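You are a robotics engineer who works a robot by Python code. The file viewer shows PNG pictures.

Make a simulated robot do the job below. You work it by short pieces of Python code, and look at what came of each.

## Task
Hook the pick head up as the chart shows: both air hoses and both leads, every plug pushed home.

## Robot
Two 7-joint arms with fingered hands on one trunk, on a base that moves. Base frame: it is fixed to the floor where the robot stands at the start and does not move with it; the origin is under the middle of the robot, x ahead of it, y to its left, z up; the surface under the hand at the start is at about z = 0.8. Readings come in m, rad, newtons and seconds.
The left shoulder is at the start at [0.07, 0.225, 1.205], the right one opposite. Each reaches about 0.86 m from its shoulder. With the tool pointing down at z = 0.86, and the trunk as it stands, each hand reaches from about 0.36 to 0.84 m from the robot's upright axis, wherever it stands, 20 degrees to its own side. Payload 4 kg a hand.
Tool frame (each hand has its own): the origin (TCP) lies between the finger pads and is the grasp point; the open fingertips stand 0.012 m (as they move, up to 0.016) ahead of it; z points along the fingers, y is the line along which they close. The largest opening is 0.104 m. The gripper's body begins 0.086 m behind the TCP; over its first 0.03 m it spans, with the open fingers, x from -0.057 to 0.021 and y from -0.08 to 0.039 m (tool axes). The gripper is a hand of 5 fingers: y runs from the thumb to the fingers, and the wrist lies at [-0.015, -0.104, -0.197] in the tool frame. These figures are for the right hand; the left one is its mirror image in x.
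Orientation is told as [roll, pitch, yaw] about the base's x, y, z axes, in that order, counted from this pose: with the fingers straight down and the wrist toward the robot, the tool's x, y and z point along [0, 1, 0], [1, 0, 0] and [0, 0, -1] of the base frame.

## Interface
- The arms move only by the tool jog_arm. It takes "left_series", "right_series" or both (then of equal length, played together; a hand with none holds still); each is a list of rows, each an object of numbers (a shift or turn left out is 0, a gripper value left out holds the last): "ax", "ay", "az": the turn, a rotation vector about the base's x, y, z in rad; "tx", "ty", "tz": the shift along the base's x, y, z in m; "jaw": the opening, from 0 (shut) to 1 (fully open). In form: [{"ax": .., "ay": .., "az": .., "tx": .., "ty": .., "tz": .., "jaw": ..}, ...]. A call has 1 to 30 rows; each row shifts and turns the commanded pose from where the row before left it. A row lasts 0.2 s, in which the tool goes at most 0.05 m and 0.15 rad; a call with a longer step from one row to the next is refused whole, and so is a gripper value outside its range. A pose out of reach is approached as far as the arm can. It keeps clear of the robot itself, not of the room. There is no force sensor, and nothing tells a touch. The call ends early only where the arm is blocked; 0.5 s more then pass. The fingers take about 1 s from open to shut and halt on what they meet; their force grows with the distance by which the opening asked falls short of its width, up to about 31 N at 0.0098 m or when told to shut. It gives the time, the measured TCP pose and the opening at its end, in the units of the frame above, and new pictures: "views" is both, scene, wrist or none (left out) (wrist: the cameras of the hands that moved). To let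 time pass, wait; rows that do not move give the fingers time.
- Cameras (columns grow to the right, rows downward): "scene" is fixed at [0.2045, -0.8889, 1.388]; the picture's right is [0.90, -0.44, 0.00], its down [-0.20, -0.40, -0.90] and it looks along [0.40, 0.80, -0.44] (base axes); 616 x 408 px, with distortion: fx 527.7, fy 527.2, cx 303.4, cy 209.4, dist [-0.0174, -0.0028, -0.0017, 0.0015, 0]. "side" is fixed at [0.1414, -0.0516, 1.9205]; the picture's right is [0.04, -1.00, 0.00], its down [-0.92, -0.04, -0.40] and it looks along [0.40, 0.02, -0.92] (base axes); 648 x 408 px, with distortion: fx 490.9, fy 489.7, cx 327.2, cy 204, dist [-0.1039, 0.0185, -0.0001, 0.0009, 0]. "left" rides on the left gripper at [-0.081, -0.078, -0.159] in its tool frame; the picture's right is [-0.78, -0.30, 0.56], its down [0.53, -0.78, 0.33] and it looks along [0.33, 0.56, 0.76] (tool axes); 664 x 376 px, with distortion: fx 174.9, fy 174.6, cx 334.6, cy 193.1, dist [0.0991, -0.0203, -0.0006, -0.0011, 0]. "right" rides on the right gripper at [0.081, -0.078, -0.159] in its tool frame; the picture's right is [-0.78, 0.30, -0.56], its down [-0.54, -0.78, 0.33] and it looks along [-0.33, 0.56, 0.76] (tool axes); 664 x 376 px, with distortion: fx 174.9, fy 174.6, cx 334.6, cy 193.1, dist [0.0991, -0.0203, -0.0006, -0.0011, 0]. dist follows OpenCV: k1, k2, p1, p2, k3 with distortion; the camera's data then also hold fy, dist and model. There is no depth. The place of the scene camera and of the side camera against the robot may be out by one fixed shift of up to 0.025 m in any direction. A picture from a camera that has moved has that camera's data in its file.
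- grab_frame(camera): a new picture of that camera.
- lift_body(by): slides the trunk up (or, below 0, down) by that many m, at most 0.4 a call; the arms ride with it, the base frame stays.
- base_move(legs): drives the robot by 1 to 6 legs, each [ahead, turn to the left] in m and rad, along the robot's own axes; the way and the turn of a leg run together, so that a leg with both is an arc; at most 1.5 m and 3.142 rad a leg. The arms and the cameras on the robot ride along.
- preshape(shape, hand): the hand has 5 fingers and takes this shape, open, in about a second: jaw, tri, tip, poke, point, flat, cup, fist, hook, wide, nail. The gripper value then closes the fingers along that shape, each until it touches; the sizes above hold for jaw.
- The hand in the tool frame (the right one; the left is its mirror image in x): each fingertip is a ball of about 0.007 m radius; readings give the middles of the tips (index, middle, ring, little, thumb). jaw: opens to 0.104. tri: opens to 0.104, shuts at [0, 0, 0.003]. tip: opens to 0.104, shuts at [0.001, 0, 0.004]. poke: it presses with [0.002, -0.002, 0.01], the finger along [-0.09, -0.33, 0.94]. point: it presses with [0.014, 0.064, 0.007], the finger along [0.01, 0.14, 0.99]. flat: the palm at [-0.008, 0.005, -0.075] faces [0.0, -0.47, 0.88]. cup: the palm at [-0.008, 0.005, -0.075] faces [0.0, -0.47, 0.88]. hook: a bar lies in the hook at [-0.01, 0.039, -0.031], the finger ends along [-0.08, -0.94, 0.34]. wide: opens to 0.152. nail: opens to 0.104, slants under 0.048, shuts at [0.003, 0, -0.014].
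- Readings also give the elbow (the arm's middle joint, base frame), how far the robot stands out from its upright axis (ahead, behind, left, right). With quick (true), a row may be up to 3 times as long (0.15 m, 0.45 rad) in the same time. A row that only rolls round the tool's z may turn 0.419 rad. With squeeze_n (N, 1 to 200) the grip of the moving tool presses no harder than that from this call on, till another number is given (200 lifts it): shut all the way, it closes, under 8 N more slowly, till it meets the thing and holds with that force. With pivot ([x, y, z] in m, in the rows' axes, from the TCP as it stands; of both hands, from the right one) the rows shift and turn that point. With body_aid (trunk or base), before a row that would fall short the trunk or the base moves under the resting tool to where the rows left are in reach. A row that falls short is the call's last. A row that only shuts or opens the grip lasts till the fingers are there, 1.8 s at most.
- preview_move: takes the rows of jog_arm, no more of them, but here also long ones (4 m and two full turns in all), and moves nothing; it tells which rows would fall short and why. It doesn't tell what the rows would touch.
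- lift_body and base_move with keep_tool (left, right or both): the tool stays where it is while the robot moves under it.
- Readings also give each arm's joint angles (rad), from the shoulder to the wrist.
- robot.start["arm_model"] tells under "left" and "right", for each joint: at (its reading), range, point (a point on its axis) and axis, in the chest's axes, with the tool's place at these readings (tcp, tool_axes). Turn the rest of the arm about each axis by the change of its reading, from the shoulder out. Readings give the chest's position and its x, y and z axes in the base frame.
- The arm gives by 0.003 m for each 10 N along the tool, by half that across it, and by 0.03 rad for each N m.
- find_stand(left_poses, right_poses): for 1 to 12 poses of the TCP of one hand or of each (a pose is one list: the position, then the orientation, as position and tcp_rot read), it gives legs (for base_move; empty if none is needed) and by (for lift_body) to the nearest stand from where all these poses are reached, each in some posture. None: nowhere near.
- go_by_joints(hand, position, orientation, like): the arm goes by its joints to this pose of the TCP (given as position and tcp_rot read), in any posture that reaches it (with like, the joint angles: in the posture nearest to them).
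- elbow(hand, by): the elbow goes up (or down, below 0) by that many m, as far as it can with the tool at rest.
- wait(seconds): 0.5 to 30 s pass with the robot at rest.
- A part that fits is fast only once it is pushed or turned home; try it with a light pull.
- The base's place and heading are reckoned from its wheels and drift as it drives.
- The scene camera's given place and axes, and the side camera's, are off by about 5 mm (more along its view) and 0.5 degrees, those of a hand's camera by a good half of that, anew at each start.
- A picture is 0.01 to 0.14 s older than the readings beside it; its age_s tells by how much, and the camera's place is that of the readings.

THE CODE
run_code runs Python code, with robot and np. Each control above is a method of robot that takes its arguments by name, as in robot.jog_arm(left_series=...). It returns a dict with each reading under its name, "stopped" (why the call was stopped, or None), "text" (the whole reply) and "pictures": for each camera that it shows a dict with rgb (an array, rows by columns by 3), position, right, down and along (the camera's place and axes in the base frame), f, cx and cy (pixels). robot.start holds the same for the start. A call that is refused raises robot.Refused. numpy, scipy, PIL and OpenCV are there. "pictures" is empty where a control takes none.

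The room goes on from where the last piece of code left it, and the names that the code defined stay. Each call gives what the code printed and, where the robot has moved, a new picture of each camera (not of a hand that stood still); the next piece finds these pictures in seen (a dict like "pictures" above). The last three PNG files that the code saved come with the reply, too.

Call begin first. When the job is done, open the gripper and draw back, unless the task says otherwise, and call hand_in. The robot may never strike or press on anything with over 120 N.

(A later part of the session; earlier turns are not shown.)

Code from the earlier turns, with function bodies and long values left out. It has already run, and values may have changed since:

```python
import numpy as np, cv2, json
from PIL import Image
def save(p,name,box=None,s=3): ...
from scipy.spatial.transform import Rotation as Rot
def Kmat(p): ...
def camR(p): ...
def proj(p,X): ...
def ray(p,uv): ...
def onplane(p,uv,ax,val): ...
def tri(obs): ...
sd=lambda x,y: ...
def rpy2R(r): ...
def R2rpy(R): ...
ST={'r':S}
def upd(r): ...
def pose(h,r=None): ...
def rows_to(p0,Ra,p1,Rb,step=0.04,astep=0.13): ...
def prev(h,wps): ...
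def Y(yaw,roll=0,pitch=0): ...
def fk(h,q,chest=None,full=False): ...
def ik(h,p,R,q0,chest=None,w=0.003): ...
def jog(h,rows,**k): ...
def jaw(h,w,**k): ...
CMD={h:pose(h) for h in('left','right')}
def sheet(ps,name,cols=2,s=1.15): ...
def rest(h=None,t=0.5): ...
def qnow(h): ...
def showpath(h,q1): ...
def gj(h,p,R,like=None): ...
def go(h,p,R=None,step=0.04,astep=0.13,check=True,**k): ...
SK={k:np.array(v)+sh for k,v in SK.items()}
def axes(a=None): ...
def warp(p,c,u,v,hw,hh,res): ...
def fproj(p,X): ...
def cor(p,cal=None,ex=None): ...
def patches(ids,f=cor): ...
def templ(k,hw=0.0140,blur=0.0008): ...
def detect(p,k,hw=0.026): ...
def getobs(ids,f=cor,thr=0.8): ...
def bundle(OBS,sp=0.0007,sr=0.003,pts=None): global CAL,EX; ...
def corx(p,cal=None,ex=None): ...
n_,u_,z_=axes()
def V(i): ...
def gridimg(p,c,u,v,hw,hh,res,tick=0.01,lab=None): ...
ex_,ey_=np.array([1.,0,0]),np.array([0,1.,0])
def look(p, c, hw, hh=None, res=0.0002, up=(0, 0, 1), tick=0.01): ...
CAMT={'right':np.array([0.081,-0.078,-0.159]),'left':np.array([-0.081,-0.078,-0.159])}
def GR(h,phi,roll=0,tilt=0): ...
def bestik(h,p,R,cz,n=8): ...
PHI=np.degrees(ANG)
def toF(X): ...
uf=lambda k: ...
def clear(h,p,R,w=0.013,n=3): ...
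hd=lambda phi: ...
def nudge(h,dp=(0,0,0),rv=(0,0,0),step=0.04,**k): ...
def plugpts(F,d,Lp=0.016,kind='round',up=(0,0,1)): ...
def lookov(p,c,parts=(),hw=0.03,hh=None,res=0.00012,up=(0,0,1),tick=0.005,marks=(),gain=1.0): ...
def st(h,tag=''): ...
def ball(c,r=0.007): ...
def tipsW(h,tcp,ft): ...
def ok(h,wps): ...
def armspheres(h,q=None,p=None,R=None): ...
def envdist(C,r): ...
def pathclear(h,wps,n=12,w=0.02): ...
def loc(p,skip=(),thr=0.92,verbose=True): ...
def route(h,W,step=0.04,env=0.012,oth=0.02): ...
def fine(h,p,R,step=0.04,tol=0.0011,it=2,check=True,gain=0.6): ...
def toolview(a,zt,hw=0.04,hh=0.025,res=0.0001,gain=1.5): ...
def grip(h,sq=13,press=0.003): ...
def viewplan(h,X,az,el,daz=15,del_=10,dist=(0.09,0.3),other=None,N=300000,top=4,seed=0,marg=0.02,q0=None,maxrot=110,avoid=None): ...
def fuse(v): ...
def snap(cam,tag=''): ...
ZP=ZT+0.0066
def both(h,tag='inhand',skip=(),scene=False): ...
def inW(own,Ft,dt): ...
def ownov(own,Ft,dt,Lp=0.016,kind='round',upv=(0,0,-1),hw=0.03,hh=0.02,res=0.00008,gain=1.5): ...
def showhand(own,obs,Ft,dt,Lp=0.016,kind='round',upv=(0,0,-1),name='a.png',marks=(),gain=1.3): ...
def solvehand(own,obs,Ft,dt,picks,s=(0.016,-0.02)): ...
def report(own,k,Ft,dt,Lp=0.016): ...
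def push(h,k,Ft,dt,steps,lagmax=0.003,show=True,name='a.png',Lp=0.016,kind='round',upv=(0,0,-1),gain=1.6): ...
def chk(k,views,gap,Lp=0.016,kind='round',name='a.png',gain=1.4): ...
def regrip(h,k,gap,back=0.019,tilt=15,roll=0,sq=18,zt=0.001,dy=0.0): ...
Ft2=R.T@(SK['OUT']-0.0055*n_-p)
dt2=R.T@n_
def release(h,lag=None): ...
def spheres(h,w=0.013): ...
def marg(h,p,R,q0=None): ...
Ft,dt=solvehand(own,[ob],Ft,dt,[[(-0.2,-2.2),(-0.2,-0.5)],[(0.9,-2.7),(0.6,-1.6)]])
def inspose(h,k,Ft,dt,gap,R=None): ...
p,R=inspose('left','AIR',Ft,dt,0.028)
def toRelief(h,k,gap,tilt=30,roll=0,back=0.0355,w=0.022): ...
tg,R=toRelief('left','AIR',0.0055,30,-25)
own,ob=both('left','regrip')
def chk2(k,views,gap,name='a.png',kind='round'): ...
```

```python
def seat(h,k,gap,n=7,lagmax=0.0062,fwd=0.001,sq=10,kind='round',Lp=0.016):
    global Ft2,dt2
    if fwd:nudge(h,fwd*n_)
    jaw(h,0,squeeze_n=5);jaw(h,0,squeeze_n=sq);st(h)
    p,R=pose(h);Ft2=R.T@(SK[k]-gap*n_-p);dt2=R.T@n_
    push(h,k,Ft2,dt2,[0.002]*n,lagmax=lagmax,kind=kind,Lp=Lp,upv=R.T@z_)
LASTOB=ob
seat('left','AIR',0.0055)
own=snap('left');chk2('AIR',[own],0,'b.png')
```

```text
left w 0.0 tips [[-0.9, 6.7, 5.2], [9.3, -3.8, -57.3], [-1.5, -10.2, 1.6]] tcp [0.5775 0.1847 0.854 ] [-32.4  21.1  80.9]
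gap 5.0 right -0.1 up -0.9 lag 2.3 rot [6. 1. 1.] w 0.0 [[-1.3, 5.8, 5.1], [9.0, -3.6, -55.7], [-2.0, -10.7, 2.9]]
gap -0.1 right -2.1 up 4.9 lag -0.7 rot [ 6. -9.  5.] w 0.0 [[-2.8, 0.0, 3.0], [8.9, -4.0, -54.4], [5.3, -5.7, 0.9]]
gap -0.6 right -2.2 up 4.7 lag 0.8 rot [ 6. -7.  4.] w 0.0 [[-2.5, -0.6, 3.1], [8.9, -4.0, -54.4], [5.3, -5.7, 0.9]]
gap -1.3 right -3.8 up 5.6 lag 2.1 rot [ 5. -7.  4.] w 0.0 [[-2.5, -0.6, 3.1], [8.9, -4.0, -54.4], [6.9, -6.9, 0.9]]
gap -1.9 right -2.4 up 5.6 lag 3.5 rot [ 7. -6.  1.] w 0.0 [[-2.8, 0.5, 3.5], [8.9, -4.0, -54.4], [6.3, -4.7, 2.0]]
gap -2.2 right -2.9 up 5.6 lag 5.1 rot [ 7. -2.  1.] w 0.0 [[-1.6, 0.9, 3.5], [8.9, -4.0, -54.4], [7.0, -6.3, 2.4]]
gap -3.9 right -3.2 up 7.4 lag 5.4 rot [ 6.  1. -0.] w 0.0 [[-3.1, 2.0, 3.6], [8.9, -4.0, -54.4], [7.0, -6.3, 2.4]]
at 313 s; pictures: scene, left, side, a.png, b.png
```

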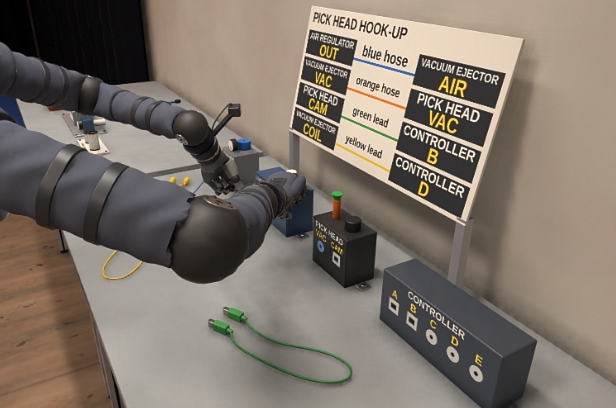

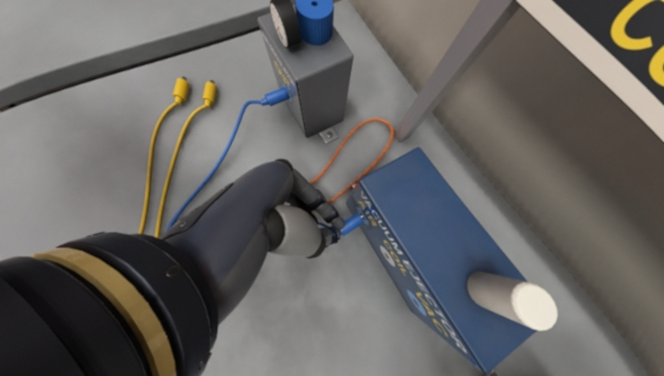

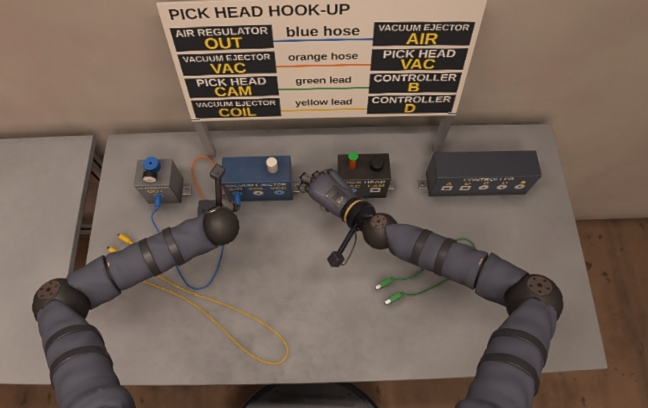

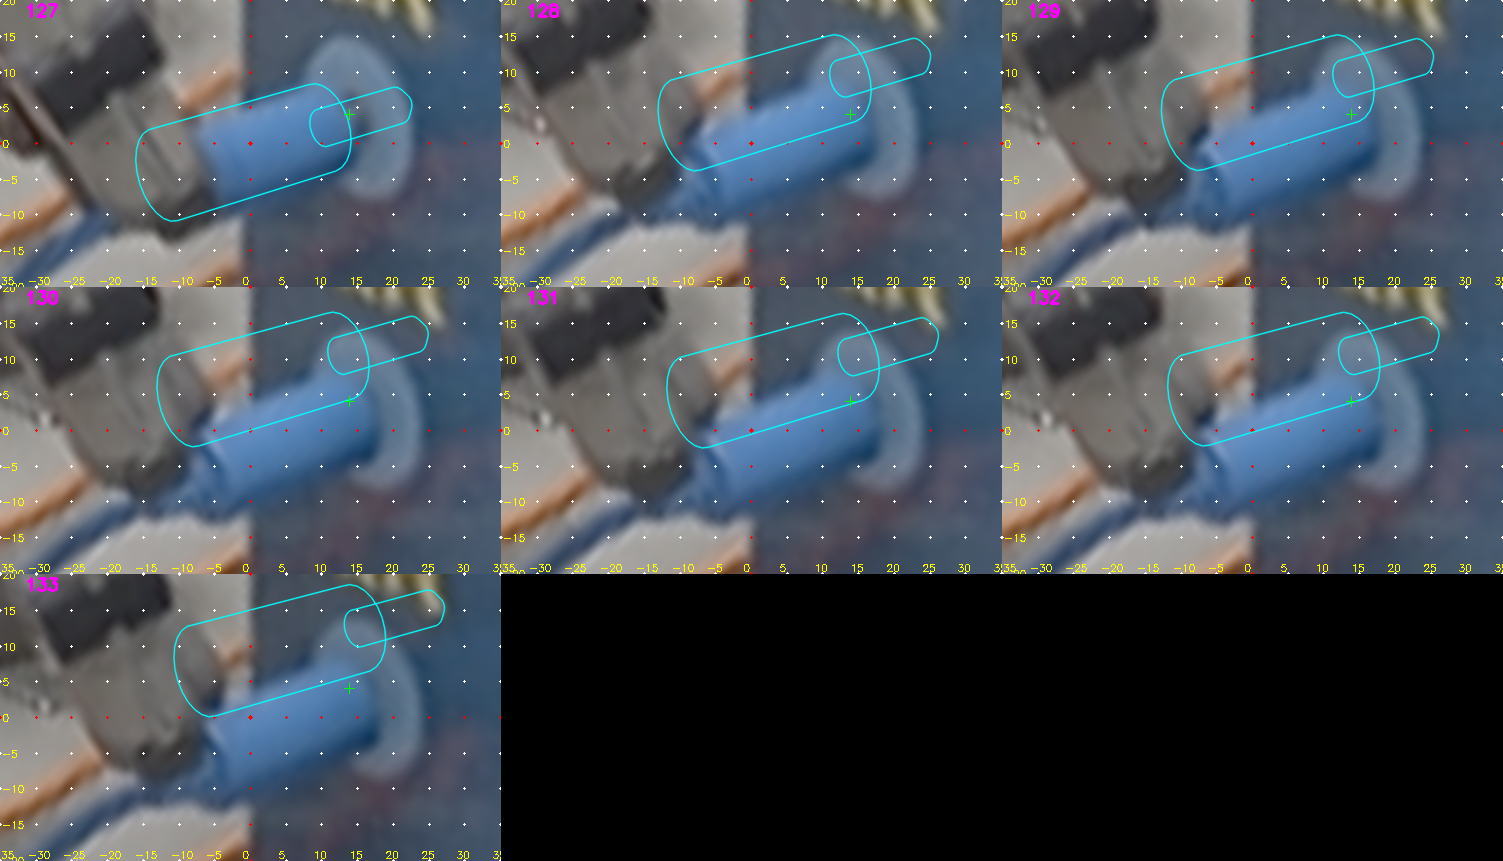

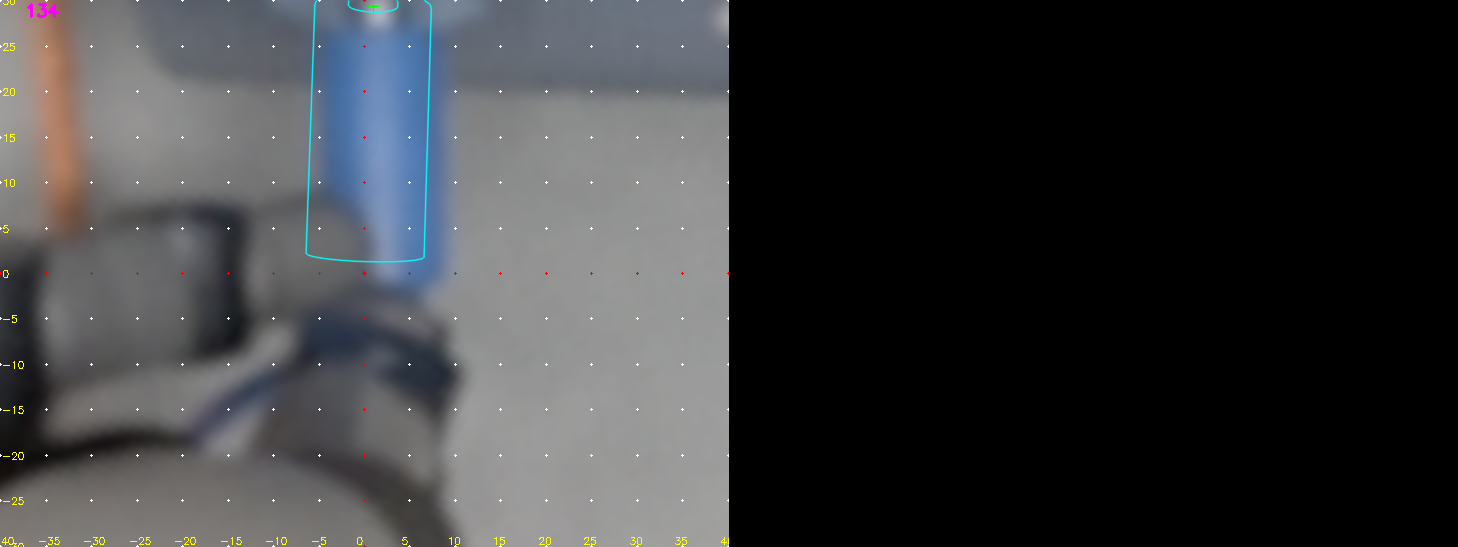

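```python
nudge('left',-0.008*n_+0.002*z_,step=0.004)
jaw('left',0.022,squeeze_n=200)
R=GR('left',PHI,-25,30)
fine('left',SK['AIR']-0.04*n_-0.02*R[:,2],R,step=0.008)
own,ob=both('left','regrip');loc(own,thr=0.9);chk2('AIR',[own,ob],0.003)
```

```text
left fine [0.5707 0.1896 0.8654] err [ 0.5 -0.4 -0.7] [-4.  1.  2.] elb [0.2869, 0.4375, 1.0727]
loc 136 [('COIL', [1.5, 0.9]), ('EVAC', [1.3, 1.0]), ('PVAC', [0.8, 1.0])] [-0.6  0.8 -0.7  0.8  0.6  0.6]
loc 135 [('COIL', [0.9, 0.3]), ('EVAC', [0.7, 0.3])] [-0.2  0.8 -0.  -0.1  0.   0.2]
at 320 s; pictures: scene, left, side, a.png
```

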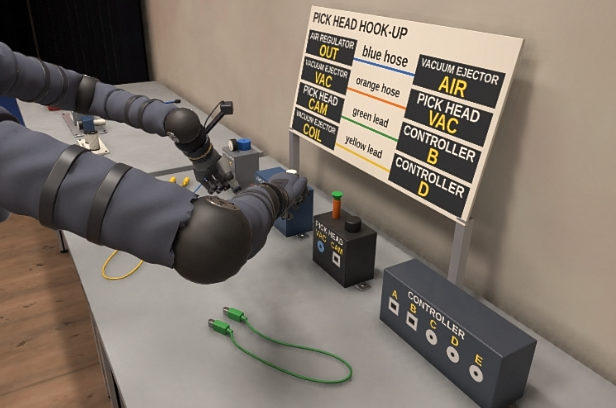

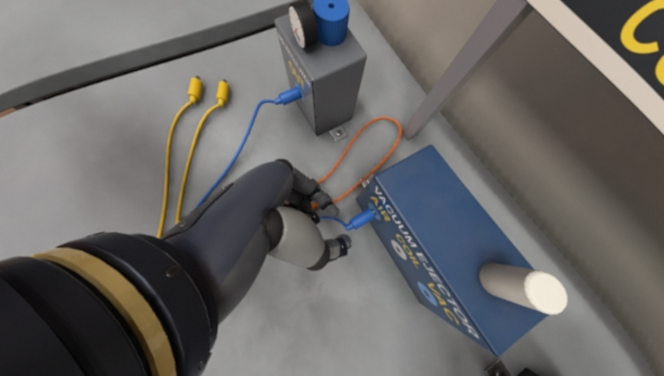

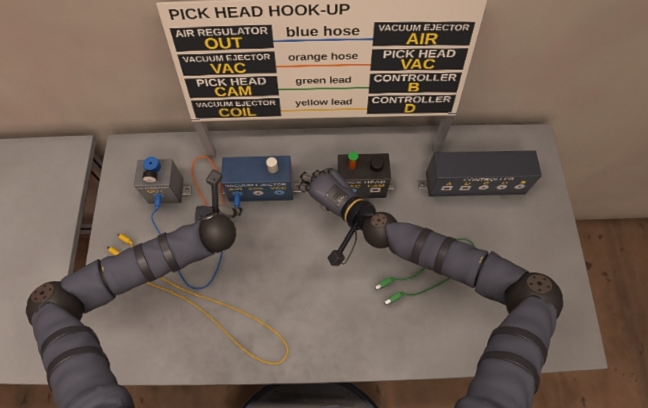

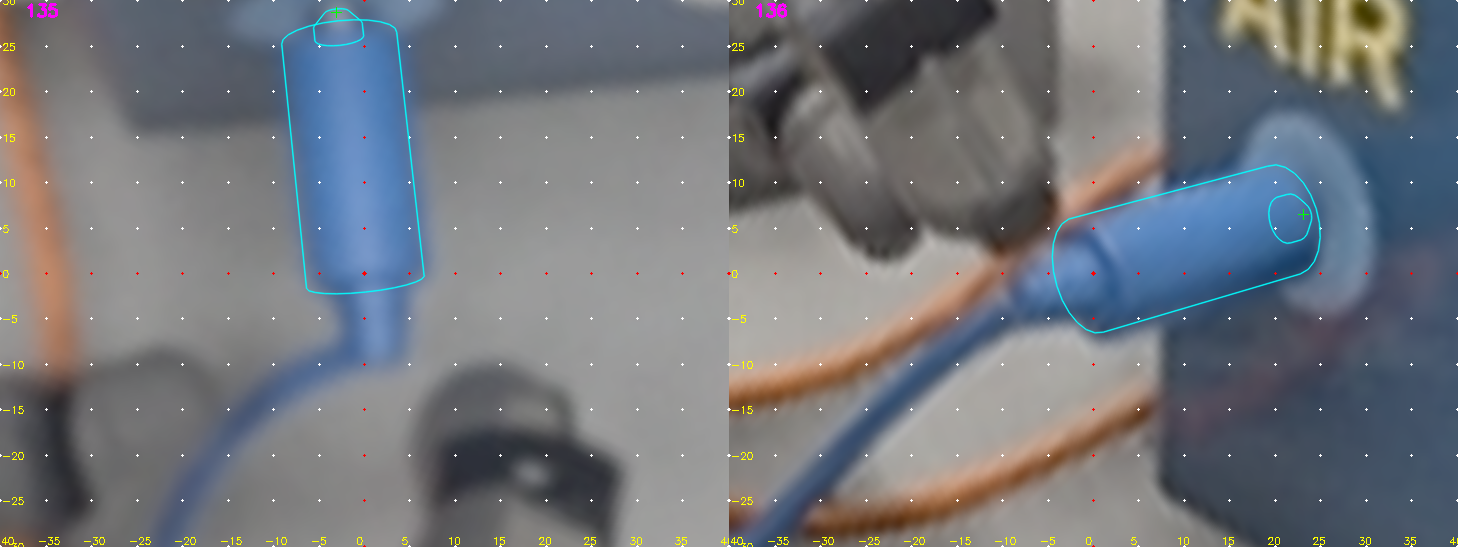

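```python
def push(h,k,Ft,dt,steps,lagmax=0.003,show=True,name='a.png',Lp=0.016,kind='round',upv=(0,0,-1),gain=1.6,latmax=0.003,gapmin=-1):
    o='left' if h=='right' else 'right';ims=[]
    for s_ in steps:
        nudge(h,np.array(s_) if np.ndim(s_) else s_*n_,step=0.003)
        p,R=pose(h);Fw=p+R@Ft-SK[k];lag=(CMD[h][0]-p)@n_
        ft=np.array(ST['r'][h+'_fingertips'])[[0,4]]*1000
        print('gap %.1f right %.1f up %.1f lag %.1f'%(-Fw@n_*1000,Fw@u_*1000,Fw[2]*1000,lag*1000),'rot',(Rot.from_matrix(R@CMD[h][1].T).as_rotvec()*1000).round(),'w',ST['r'][h+'_grip_width'],ft.round(1).tolist())
        if show:
            ob=snap(LASTOB['cam'],'push')
            ob2=dict(V(LASTOB['id']));ob2['rgb']=ob['rgb'];ob2['id']=ob['id']
            ims.append(lookov(ob2,SK[k]-0.018*n_,plugpts(p+R@Ft,R@dt,Lp,kind,R@np.array(upv,float)),0.035,0.02,0.00014,gain=gain,marks=[SK[k]]))
        if lag>lagmax:print('lag stop');break
        if np.hypot(Fw@u_,Fw[2])>latmax:print('side stop');break
        if -Fw@n_<gapmin:print('gap stop');break
    if show:sheet(ims,name,3,1)
def reliefpose(h,k,gap,tilt=10,roll=0,back=0.034,zt=0.0015):
    R=GR(h,PHI,roll,tilt);return SK[k]-(gap+back)*n_-zt*R[:,2]-0.0003*z_,R
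tg,R=reliefpose('left','AIR',0.003,10,-15)
print(clear('left',tg+0.006*n_,R,0.008))
fine('left',tg-0.018*R[:,2],R,step=0.01);fine('left',tg,R,step=0.006)
own,ob=both('left','regrip');LASTOB=ob;chk2('AIR',[own,ob],0.003,'b.png')
seat('left','AIR',0.003,n=6,fwd=0)
```

```text
[(23.0, 'ej', 'idx'), (35.6, 'table', 'idx'), (65.6, 'muf', 'thenar')]
left fine [0.5796 0.1874 0.8688] err [0.3 0.2 0.1] [-0. -0.  1.] elb [0.3408, 0.3755, 1.0865]
left fine [0.5821 0.1825 0.8532] err [-0.5 -0.3  1.7] [-0. -2. -0.] elb [0.3409, 0.3724, 1.0792]
loc 138 [('COIL', [1.6, 1.0]), ('EVAC', [1.4, 1.0]), ('PVAC', [0.8, 1.1])] [-0.6  0.8 -0.6  0.8  0.6  0.8]
 left w 0.0029 tips [[-0.9, 7.0, 4.5], [8.1, -3.2, -56.2], [-0.2, -11.0, 2.8]] tcp [0.582  0.1834 0.8517] [-10.5  14.8  91.3]
gap 2.8 right -0.2 up -0.2 lag 2.3 rot [-0. -0.  1.] w 0.0019 [[-0.9, 7.0, 4.5], [-0.2, -11.0, 2.8]]
gap 2.8 right -0.1 up -0.4 lag 4.3 rot [1. 1. 1.] w 0.0016 [[-2.3, 7.1, 4.7], [0.1, -10.4, 1.9]]
gap 0.9 right -0.2 up -1.1 lag 4.4 rot [1. 2. 2.] w 0.0016 [[-2.3, 7.1, 4.7], [0.1, -10.4, 1.9]]
gap -1.1 right -1.0 up -1.3 lag 4.5 rot [1. 2. 2.] w 0.0016 [[-2.3, 7.1, 4.7], [0.1, -10.4, 1.9]]
gap -1.3 right -0.6 up -1.3 lag 6.2 rot [3. 6. 2.] w 0.0016 [[-2.3, 7.1, 4.7], [0.1, -10.4, 1.9]]
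gap -2.7 right 0.9 up -1.3 lag 6.8 rot [1. 7. 3.] w 0.0016 [[-1.2, 8.2, 5.0], [0.9, -10.0, 1.6]]
lag stop
at 329 s; pictures: scene, left, side, b.png, a.png
```

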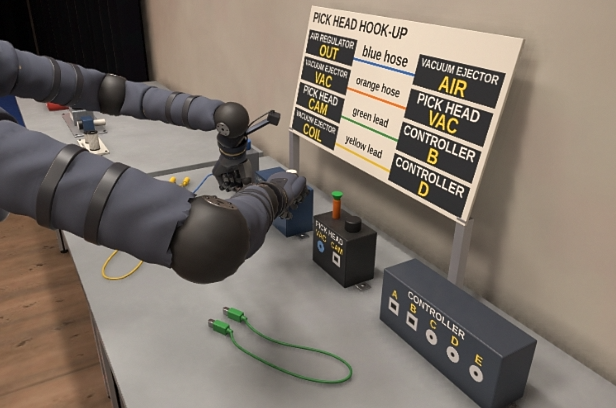

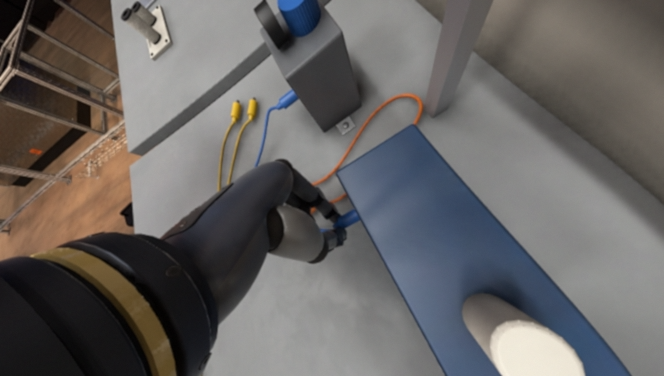

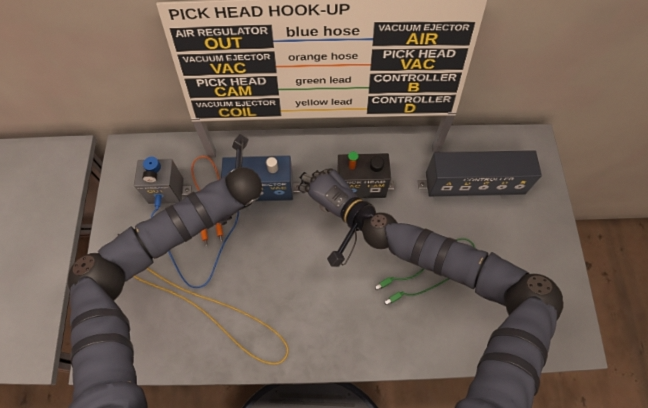

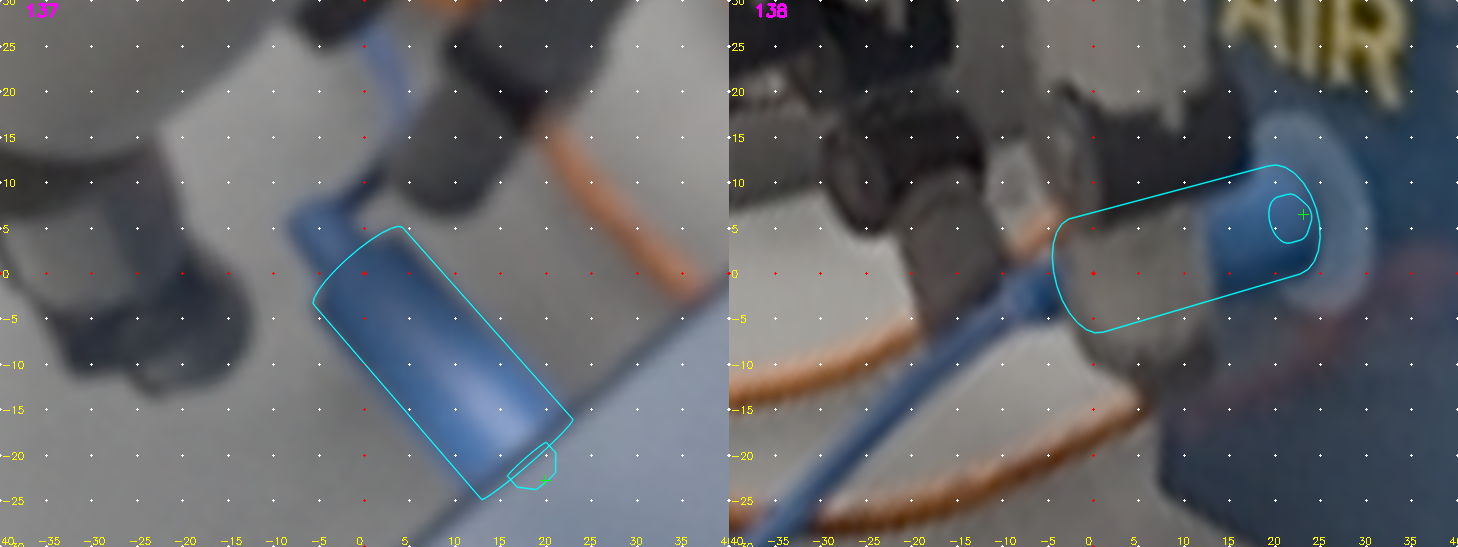

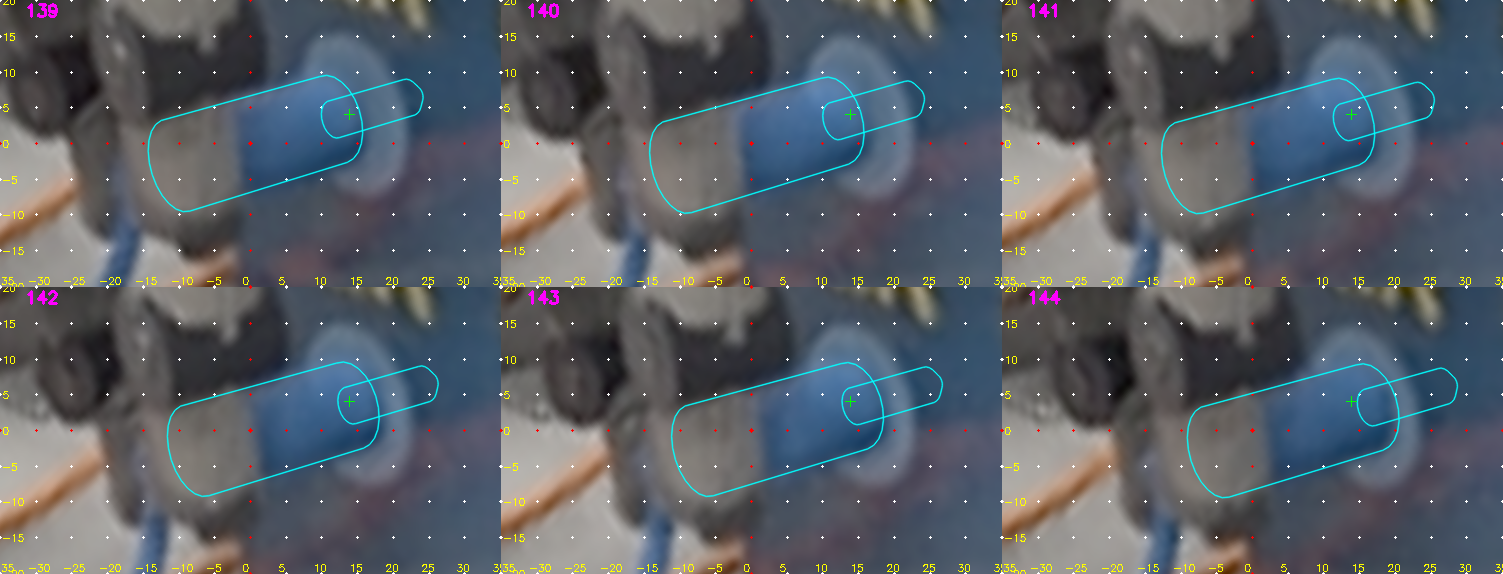

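```python
def topcheck(h,k,kind='round',roll=None,name='a.png',obs=True):
    ro=(-15 if h=='left' else 15) if roll is None else roll
    R=GR(h,PHI,ro,0);camoff=R@CAMT[h]
    p=SK[k]-(0.012+camoff@n_)*n_+0.035*z_
    go(h,p,R,step=0.02,quiet=True)
    own,ob=both(h,'chk');loc(own,thr=0.9)
    sheet([lookov(V(own['id']),SK[k]-0.012*n_,plugpts(SK[k],n_,0.002,kind),0.03,0.02,0.00008,gain=1.4,marks=[SK[k]],up=-u_),
           lookov(V(ob['id']),SK[k]-0.012*n_,plugpts(SK[k],n_,0.002,kind),0.03,0.02,0.00008,gain=1.4,marks=[SK[k]])],name,2,1)
release('left');nudge('left',0.015*z_,step=0.01)
topcheck('left','AIR')
```

```text
released left w 0.025 tips [[0.2, 19.1, 4.5], [9.0, -3.7, -47.0], [-0.1, -19.8, 2.6]] tcp [0.5872 0.181  0.8532] [-10.5  14.8  91.2]
loc 146 [('COIL', [0.3, -0.1]), ('EVAC', [0.2, -0.1]), ('PVAC', [0.1, -0.0])] [-0.1  0.1  0.1  0.6  0.1  0.3]
loc 145 [] [0. 0. 0. 0. 0. 0.]
at 334 s; pictures: scene, left, side, a.png
```

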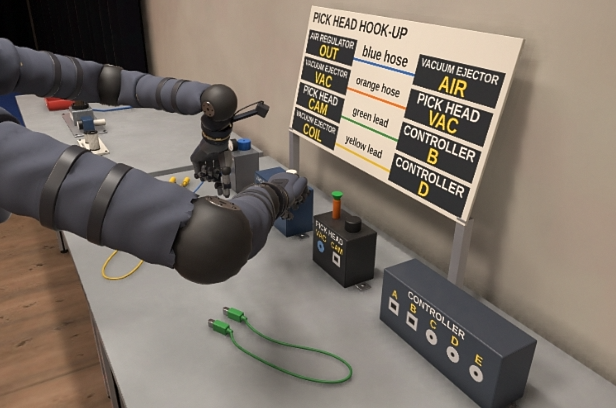

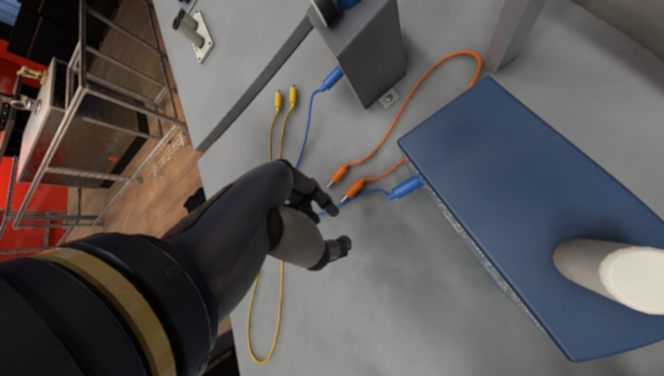

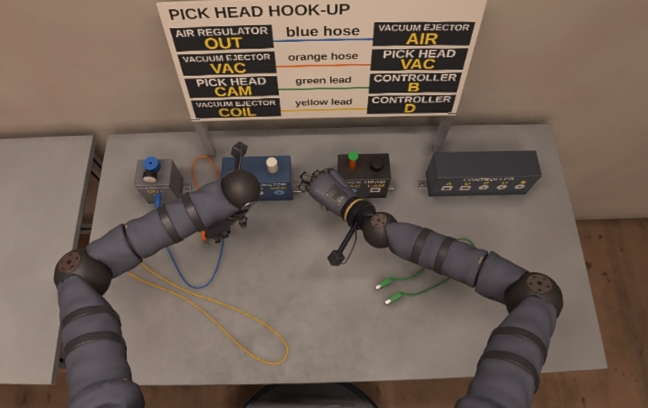

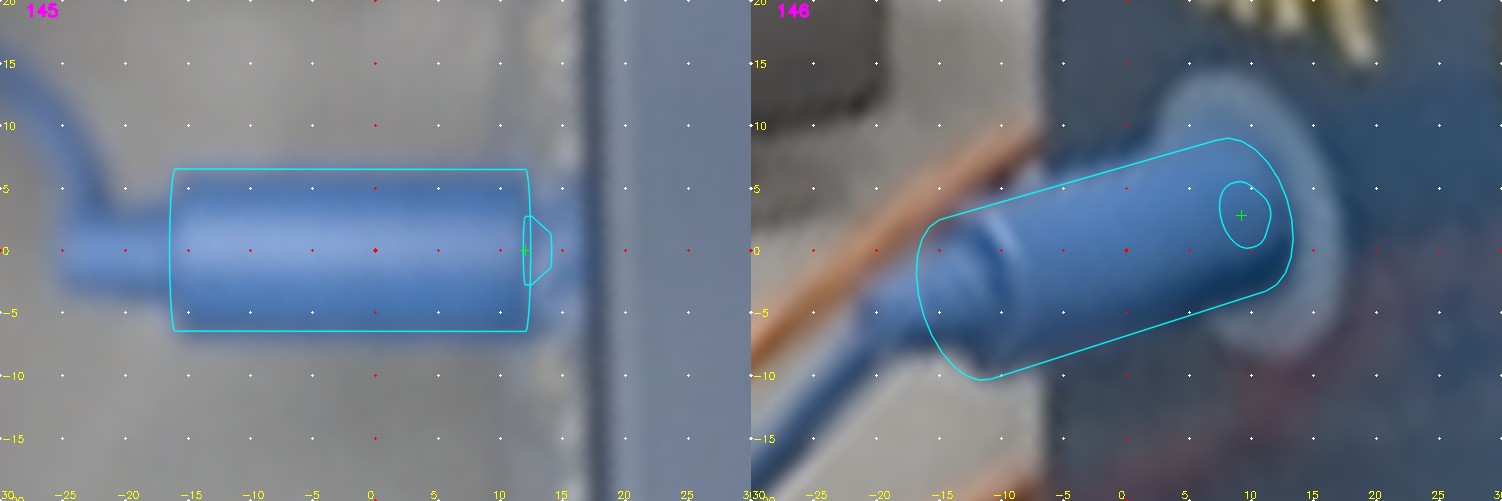

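```python
route('right',[([0.56,-0.10,0.93],Y(35,0,-30))])
route('left',[([0.51,0.22,0.93],GR('left',PHI,-10,0)),([0.51,0.38,0.93],Y(25,0,-5))])
rest();a=snap('left','loc');s_=snap('side','loc');print(qnow('left'))
sheet([gridimg(loc(x),[0.53,0.24,ZP],-ey_,ex_,0.07,0.07,0.0002) for x in(a,s_)],'a.png',2,1)
```

```text
route right 0.021 0.122 ok
right at [ 0.5611 -0.1013  0.9313] [  0.1 -29.9  35.1] err mm [ 1.1 -1.3  1.3] mrad [-1.  3.  2.] elb [0.2725, -0.4803, 1.1444] w 0.0078
route left 0.062 0.194 ok
left at [0.5113 0.2189 0.9308] [-0.1 10.1 93.8] err mm [ 1.3 -1.1  0.8] mrad [-2. -1. -2.] elb [0.3412, 0.4144, 1.1615] w 0.025
left at [0.5105 0.3805 0.9329] [ 0.2 -4.9 25. ] err mm [0.5 0.5 2.9] mrad [3. 3. 0.] elb [0.1657, 0.542, 1.1974] w 0.025
[ 1.485  1.323 -1.782  2.089  0.644 -1.164  1.482]
loc 147 [] [0. 0. 0. 0. 0. 0.]
loc 148 [('COIL', [0.0, -0.1]), ('EVAC', [-0.1, 0.2]), ('B', [0.0, -0.7]), ('C', [0.0, 0.3]), ('D', [0.1, -0.4]), ('E', [-0.1, -0.2])] [0. 0. 0. 0. 0. 0.]
at 339 s; pictures: scene, right, left, side, a.png
```

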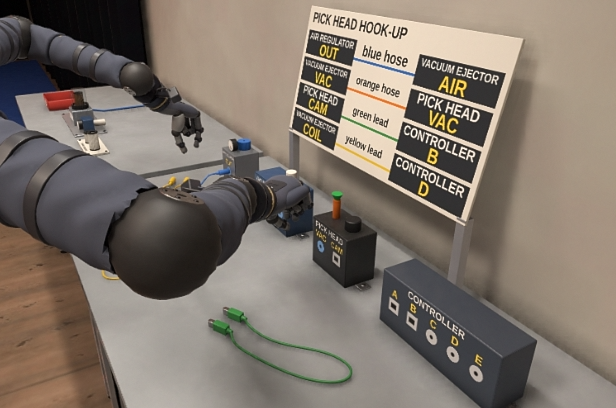

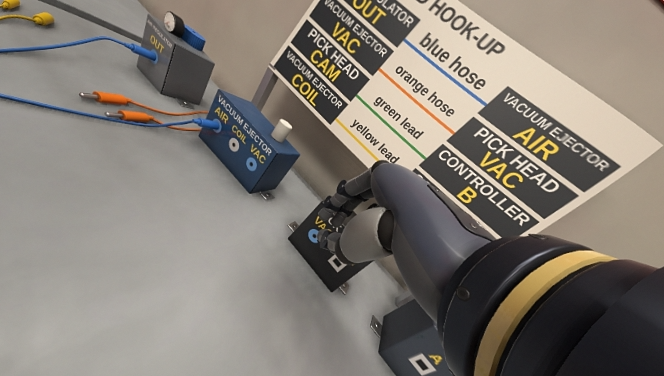

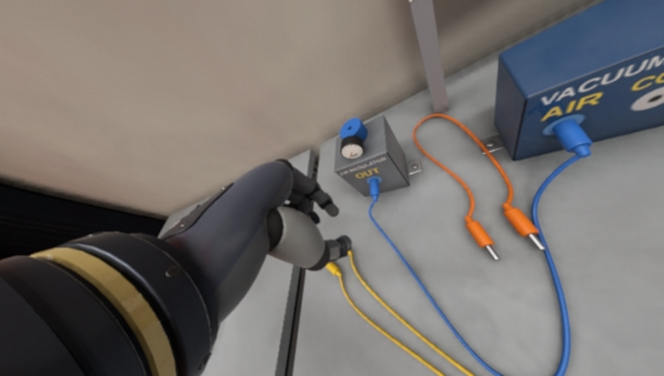

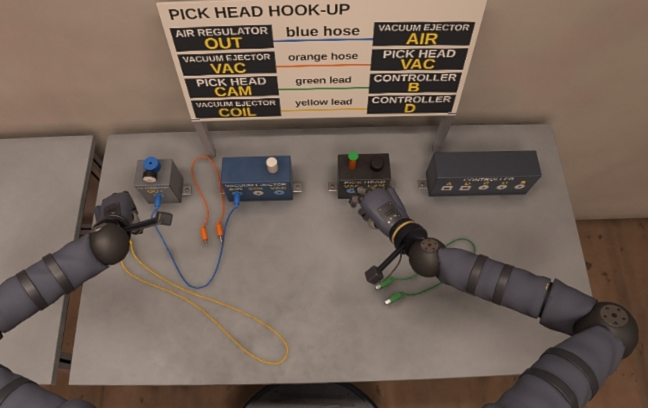

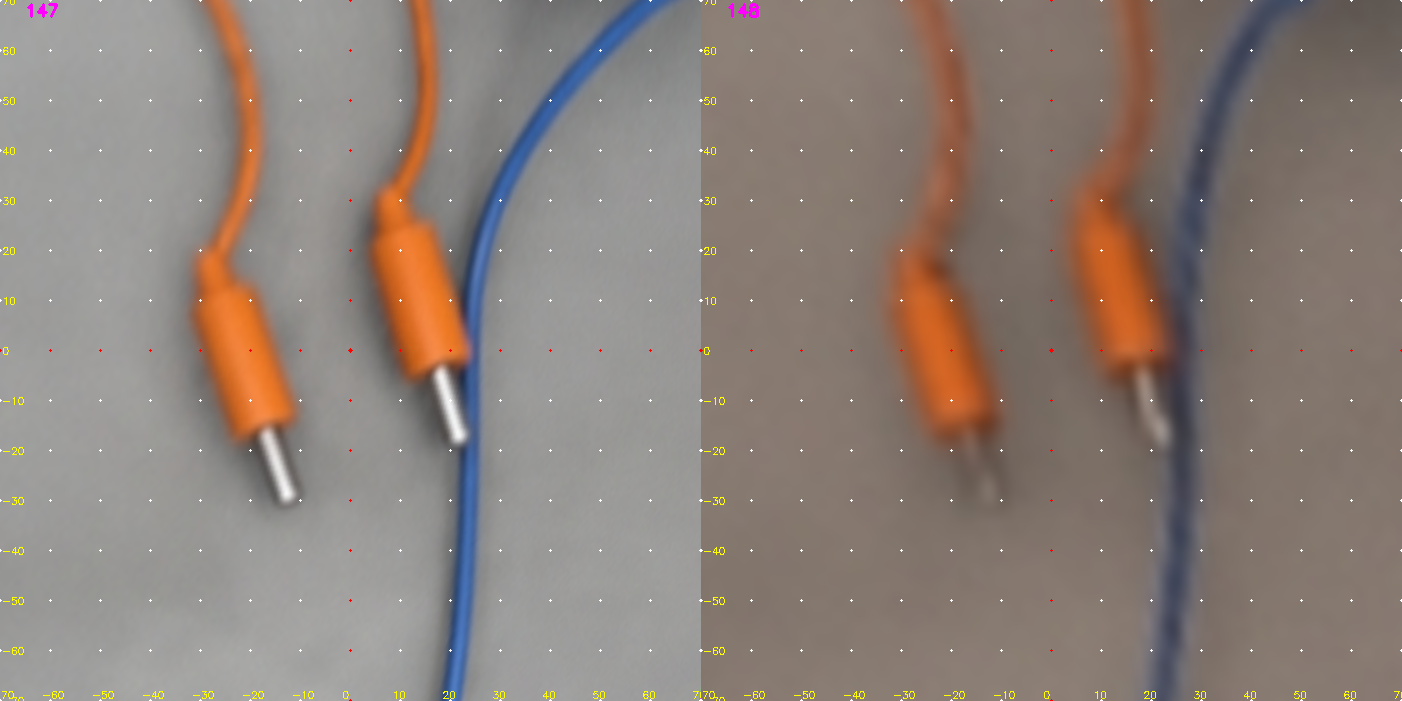

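```python
jaw('left',0.002,squeeze_n=5)
R=Y(0)
route('left',[([0.485,0.26,0.88],R)])
fine('left',[0.482,0.237,0.83],R,step=0.02);fine('left',[0.482,0.237,0.8135],R,step=0.008)
nudge('left',[0,-0.052,0],step=0.008);st('left')
nudge('left',[0,0.006,0.004],step=0.008);nudge('left',[0,0,0.05],step=0.02)
route('left',[([0.51,0.38,0.93],Y(10,0,-5))])
rest();a=snap('left','loc');s_=snap('side','loc');print(qnow('left'))
sheet([gridimg(loc(x),[0.53,0.24,ZP],-ey_,ex_,0.07,0.07,0.0002) for x in(a,s_)],'a.png',2,1)
```

```text
route left 0.062 0.254 ok
left at [0.4858 0.2603 0.882 ] [0.4 0.1 0.2] err mm [0.8 0.3 2. ] mrad [7. 1. 4.] elb [0.221, 0.5214, 1.179] w 0.0
left fine [0.4824 0.2376 0.8291] err [ 0.4  0.6 -0.9] [-5. -1.  1.] elb [0.2438, 0.502, 1.1571]
left fine [0.4816 0.2369 0.8148] err [-0.4 -0.1  1.3] [-5. -1.  1.] elb [0.2467, 0.4978, 1.1481]
 left w 0.0 tips [[-1.6, 4.8, 4.3], [9.0, -3.3, -56.7], [1.0, -4.5, 3.9]] tcp [0.4796 0.1848 0.8124] [-0.2 -0.1  0.1]
route left 0.054 0.186 ok
left at [0.5105 0.3793 0.9296] [-0.  -5.1 10.1] err mm [ 0.5 -0.7 -0.4] mrad [ 0. -2.  1.] elb [0.1444, 0.5478, 1.1974] w 0.0
[ 1.48   1.407 -1.777  2.068  0.721 -0.915  1.18 ]
loc 149 [('COIL', [-0.4, -0.6]), ('EVAC', [-0.5, -0.6])] [ 0.  -0.1  0.3 -1.8 -0.6 -0.7]
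loc 150 [('COIL', [0.1, -0.0]), ('EVAC', [-0.1, 0.2]), ('B', [-0.0, -0.6]), ('C', [0.0, 0.3]), ('D', [0.2, -0.3]), ('E', [-0.1, -0.3])] [0. 0. 0. 0. 0. 0.]
at 354 s; pictures: scene, left, side, a.png
```

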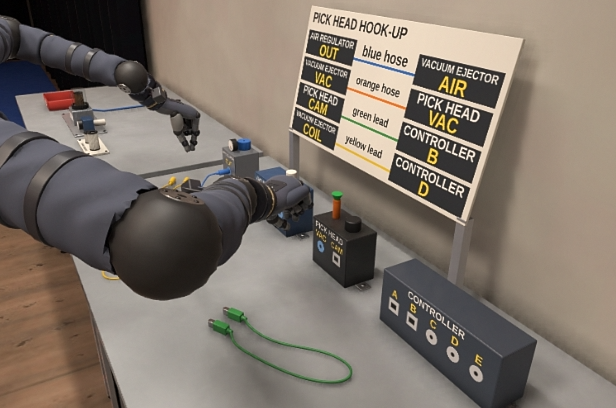

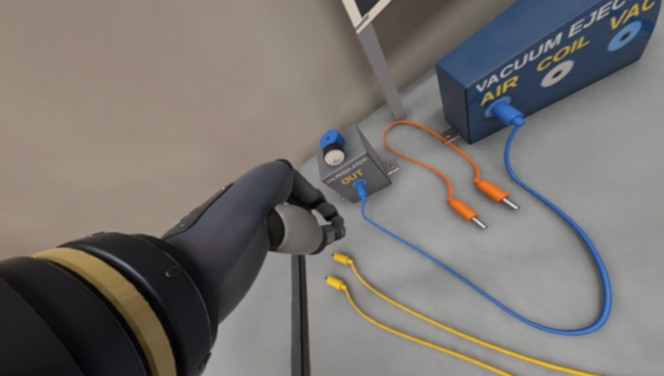

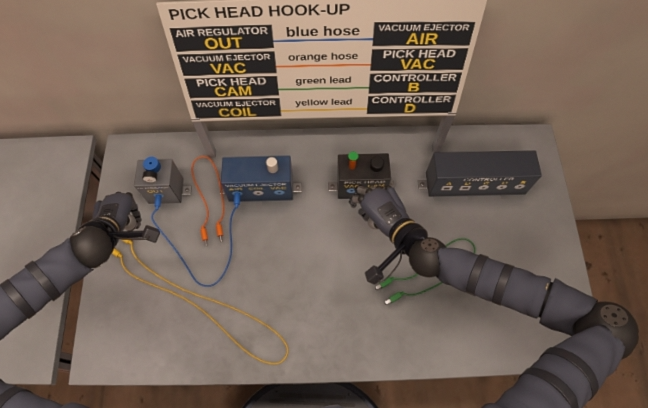

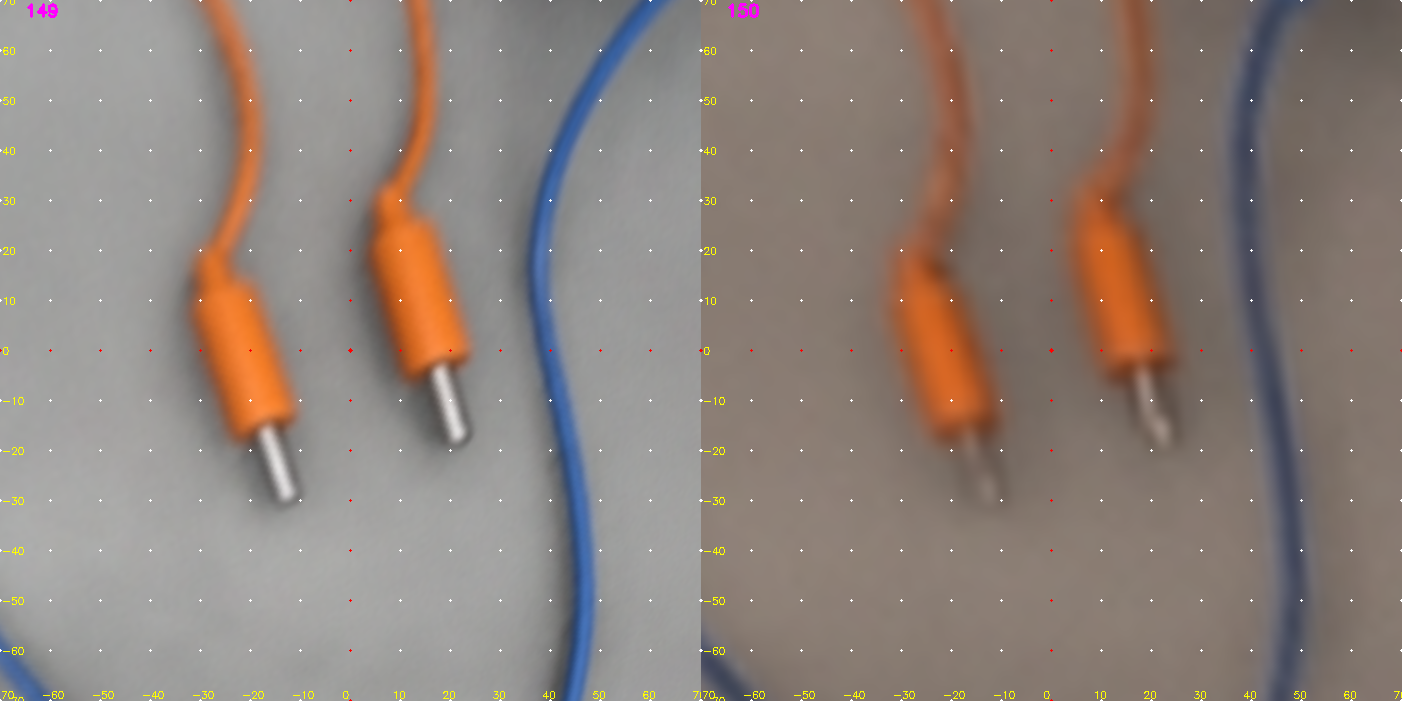

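```python
def hover(h,F,phi,tilt,back,w,via=(),env=0.004,zh=0.816,Lp=0.016,kind='round',upv=(0,0,1)):
    R=GR(h,phi,0,tilt);tg=np.array(F)-back*hd(phi)-0.0035*R[:,2]
    print('tg',tg,clear(h,tg,R,w,4))
    W=list(via)+[([tg[0],tg[1],0.88],R),([tg[0],tg[1],0.845],R)]
    print(ok(h,W+[([tg[0],tg[1],0.806],R)]))
    jaw(h,w,squeeze_n=200)
    route(h,W,env=env);print(qnow(h))
    fine(h,[tg[0],tg[1],0.832],R,step=0.01)
    fine(h,[tg[0],tg[1],zh],R,step=0.006)
    rest();a=snap(h,'pick');st(h)
    Image.fromarray(toolview(a,(a['tcp'][0][2]-F[2]),0.045,0.03)).save('a.png') if tilt==0 else Image.fromarray(gridimg(cor(a),np.r_[a['tcp'][0][:2],F[2]],hd(phi),hd(phi+90),0.045,0.03,0.0001,0.005)).save('a.png')
    return tg,R
F=np.array([0.527,0.222,ZP]);phi=196.5
tg,R=hover('left',F,phi,4,0.017,0.020,via=[([0.50,0.3,0.93],Y(-35))])
```

```text
tg [0.5435 0.2269 0.8124] [(-0.9, 'table', 'idx'), (6.0, 'ej', 'lit2'), (44.5, 'knob', 'w1'), (46.3, 'reg', 'w1')]
ok
route left 0.011 0.262 ok
left at [0.4993 0.3002 0.9301] [  0.    0.1 -34.8] err mm [-0.7  0.2  0.1] mrad [1. 1. 3.] elb [0.1711, 0.5407, 1.2024] w 0.0162
left at [0.5417 0.2269 0.8791] [ -4.   -0.2 -73.6] err mm [-1.8  0.  -0.9] mrad [-4. -2. -2.] elb [0.2782, 0.4808, 1.158] w 0.0162
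left at [0.5414 0.2221 0.8446] [ -4.   -0.2 -73.5] err mm [-2.1 -4.8 -0.4] mrad [-4. -2. -0.] elb [0.2812, 0.4731, 1.141] w 0.0162
[ 1.302  0.908 -1.669  1.442  2.059 -0.862 -1.016]
left fine [0.5427 0.2277 0.8319] err [-0.8  0.8 -0.1] [4. 1. 1.] elb [0.2822, 0.4684, 1.1366]
left fine [0.5422 0.2275 0.815 ] err [-1.3  0.6 -1. ] [4. 1. 1.] elb [0.286, 0.467, 1.1314]
 left w 0.0162 tips [[0.0, 16.0, 5.1], [9.4, -2.6, -47.0], [0.5, -17.5, 2.9]] tcp [0.5423 0.2275 0.815 ] [ -4.    0.2 -73.5]
at 365 s; pictures: scene, left, side, a.png
```

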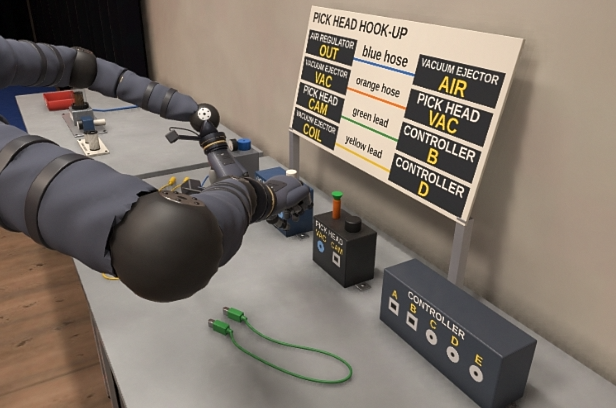

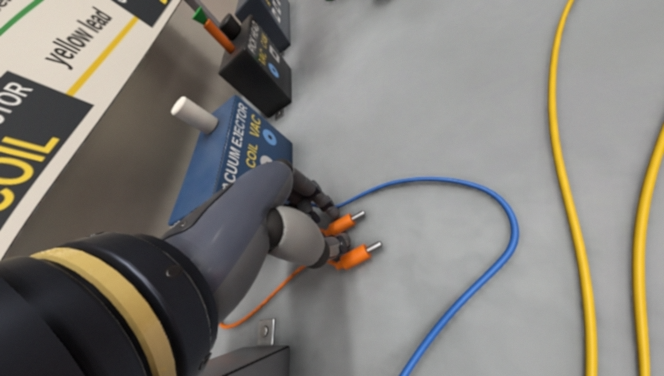

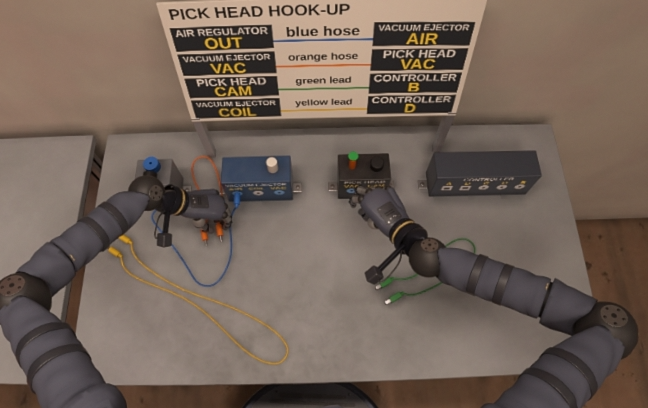

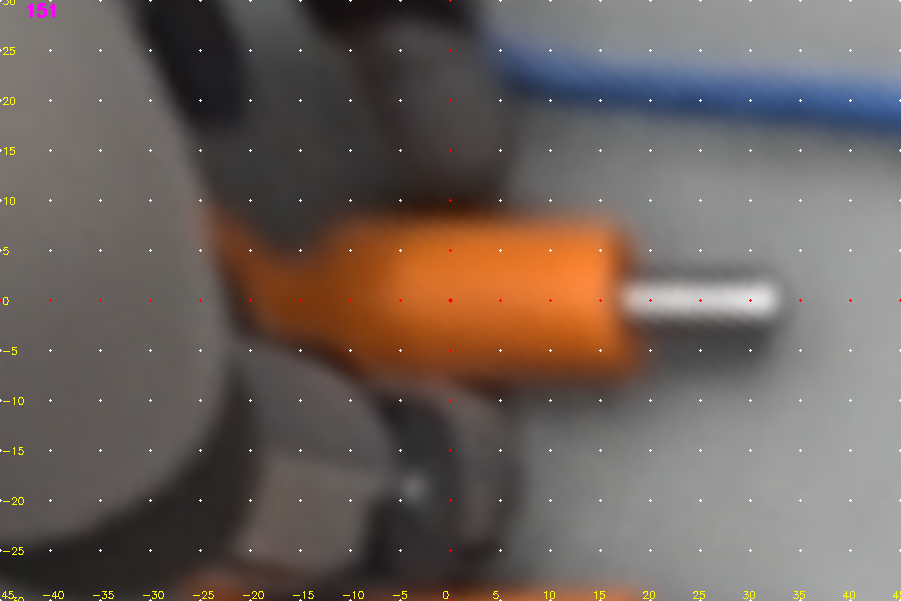

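```python
grip('left',sq=12)
route('right',[([0.55,-0.2,0.93],Y(30,0,-30))])
W=[([0.52,0.222,0.885],GR('left',196.5,0,4)),([0.48,0.19,0.90],GR('left',235,0,4)),([0.48,0.14,0.90],GR('left',285,0,4))]
route('left',W,step=0.015,env=0.004);st('left');print(qnow('left'))
```

```text
contact cmd 0.8085 left w 0.0198 tips [[-0.2, 15.9, 3.9], [9.4, -2.6, -47.0], [0.5, -17.5, 2.9]] tcp [0.5421 0.2273 0.8111] [ -3.9  -0.1 -73.5]
4N left w 0.0069 tips [[-0.4, 12.7, 5.4], [9.4, -2.6, -47.0], [-0.1, -12.8, 2.6]] tcp [0.5427 0.2263 0.8139] [ -3.8  -0.3 -73.4]
press left w 0.0083 tips [[-0.8, 11.5, 4.0], [8.7, -3.3, -52.1], [-0.1, -12.8, 2.6]] tcp [0.5426 0.2274 0.8114] [ -3.8  -0.3 -73.4]
sq left w 0.0081 tips [[-0.6, 11.4, 3.5], [8.0, -3.6, -57.0], [0.4, -11.1, 3.0]] tcp [0.5425 0.2271 0.8113] [ -3.8  -0.4 -73.4]
lifted left w 0.0077 tips [[-0.6, 11.4, 3.5], [8.5, -1.6, -59.6], [-0.1, -12.1, 2.5]] tcp [0.5428 0.2293 0.8274] [ -4.    0.1 -73.4]
route right 0.059 0.268 ok
right at [ 0.5512 -0.2008  0.9303] [  0.  -29.7  30.3] err mm [ 1.2 -0.8  0.3] mrad [-2.  4.  4.] elb [0.2018, -0.5251, 1.1604] w 0.0078
route left 0.006 0.218 ok
left at [0.5193 0.2225 0.8842] [ -4.    0.1 -73.4] err mm [-0.7  0.5 -0.8] mrad [ 2. -0.  2.] elb [0.2632, 0.4897, 1.165] w 0.0066
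left at [0.4792 0.1906 0.8999] [ -3.9  -0.1 -35. ] err mm [-0.8  0.6 -0.1] mrad [ 1. -2.  1.] elb [0.2299, 0.5138, 1.1867] w 0.0065
left at [0.4805 0.1413 0.8982] [-4.3 -0.1 15.3] err mm [ 0.5  1.3 -1.8] mrad [-5. -2.  5.] elb [0.3021, 0.4436, 1.1323] w 0.0064
 left w 0.0064 tips [[-1.5, 11.9, 4.7], [8.5, -1.6, -59.6], [-0.6, -10.5, 3.3]] tcp [0.4805 0.1413 0.8982] [-4.3 -0.1 15.3]
[ 1.255  0.782 -1.634  2.173  0.569 -1.496  1.77 ]
at 378 s; pictures: scene, right, left, side
```

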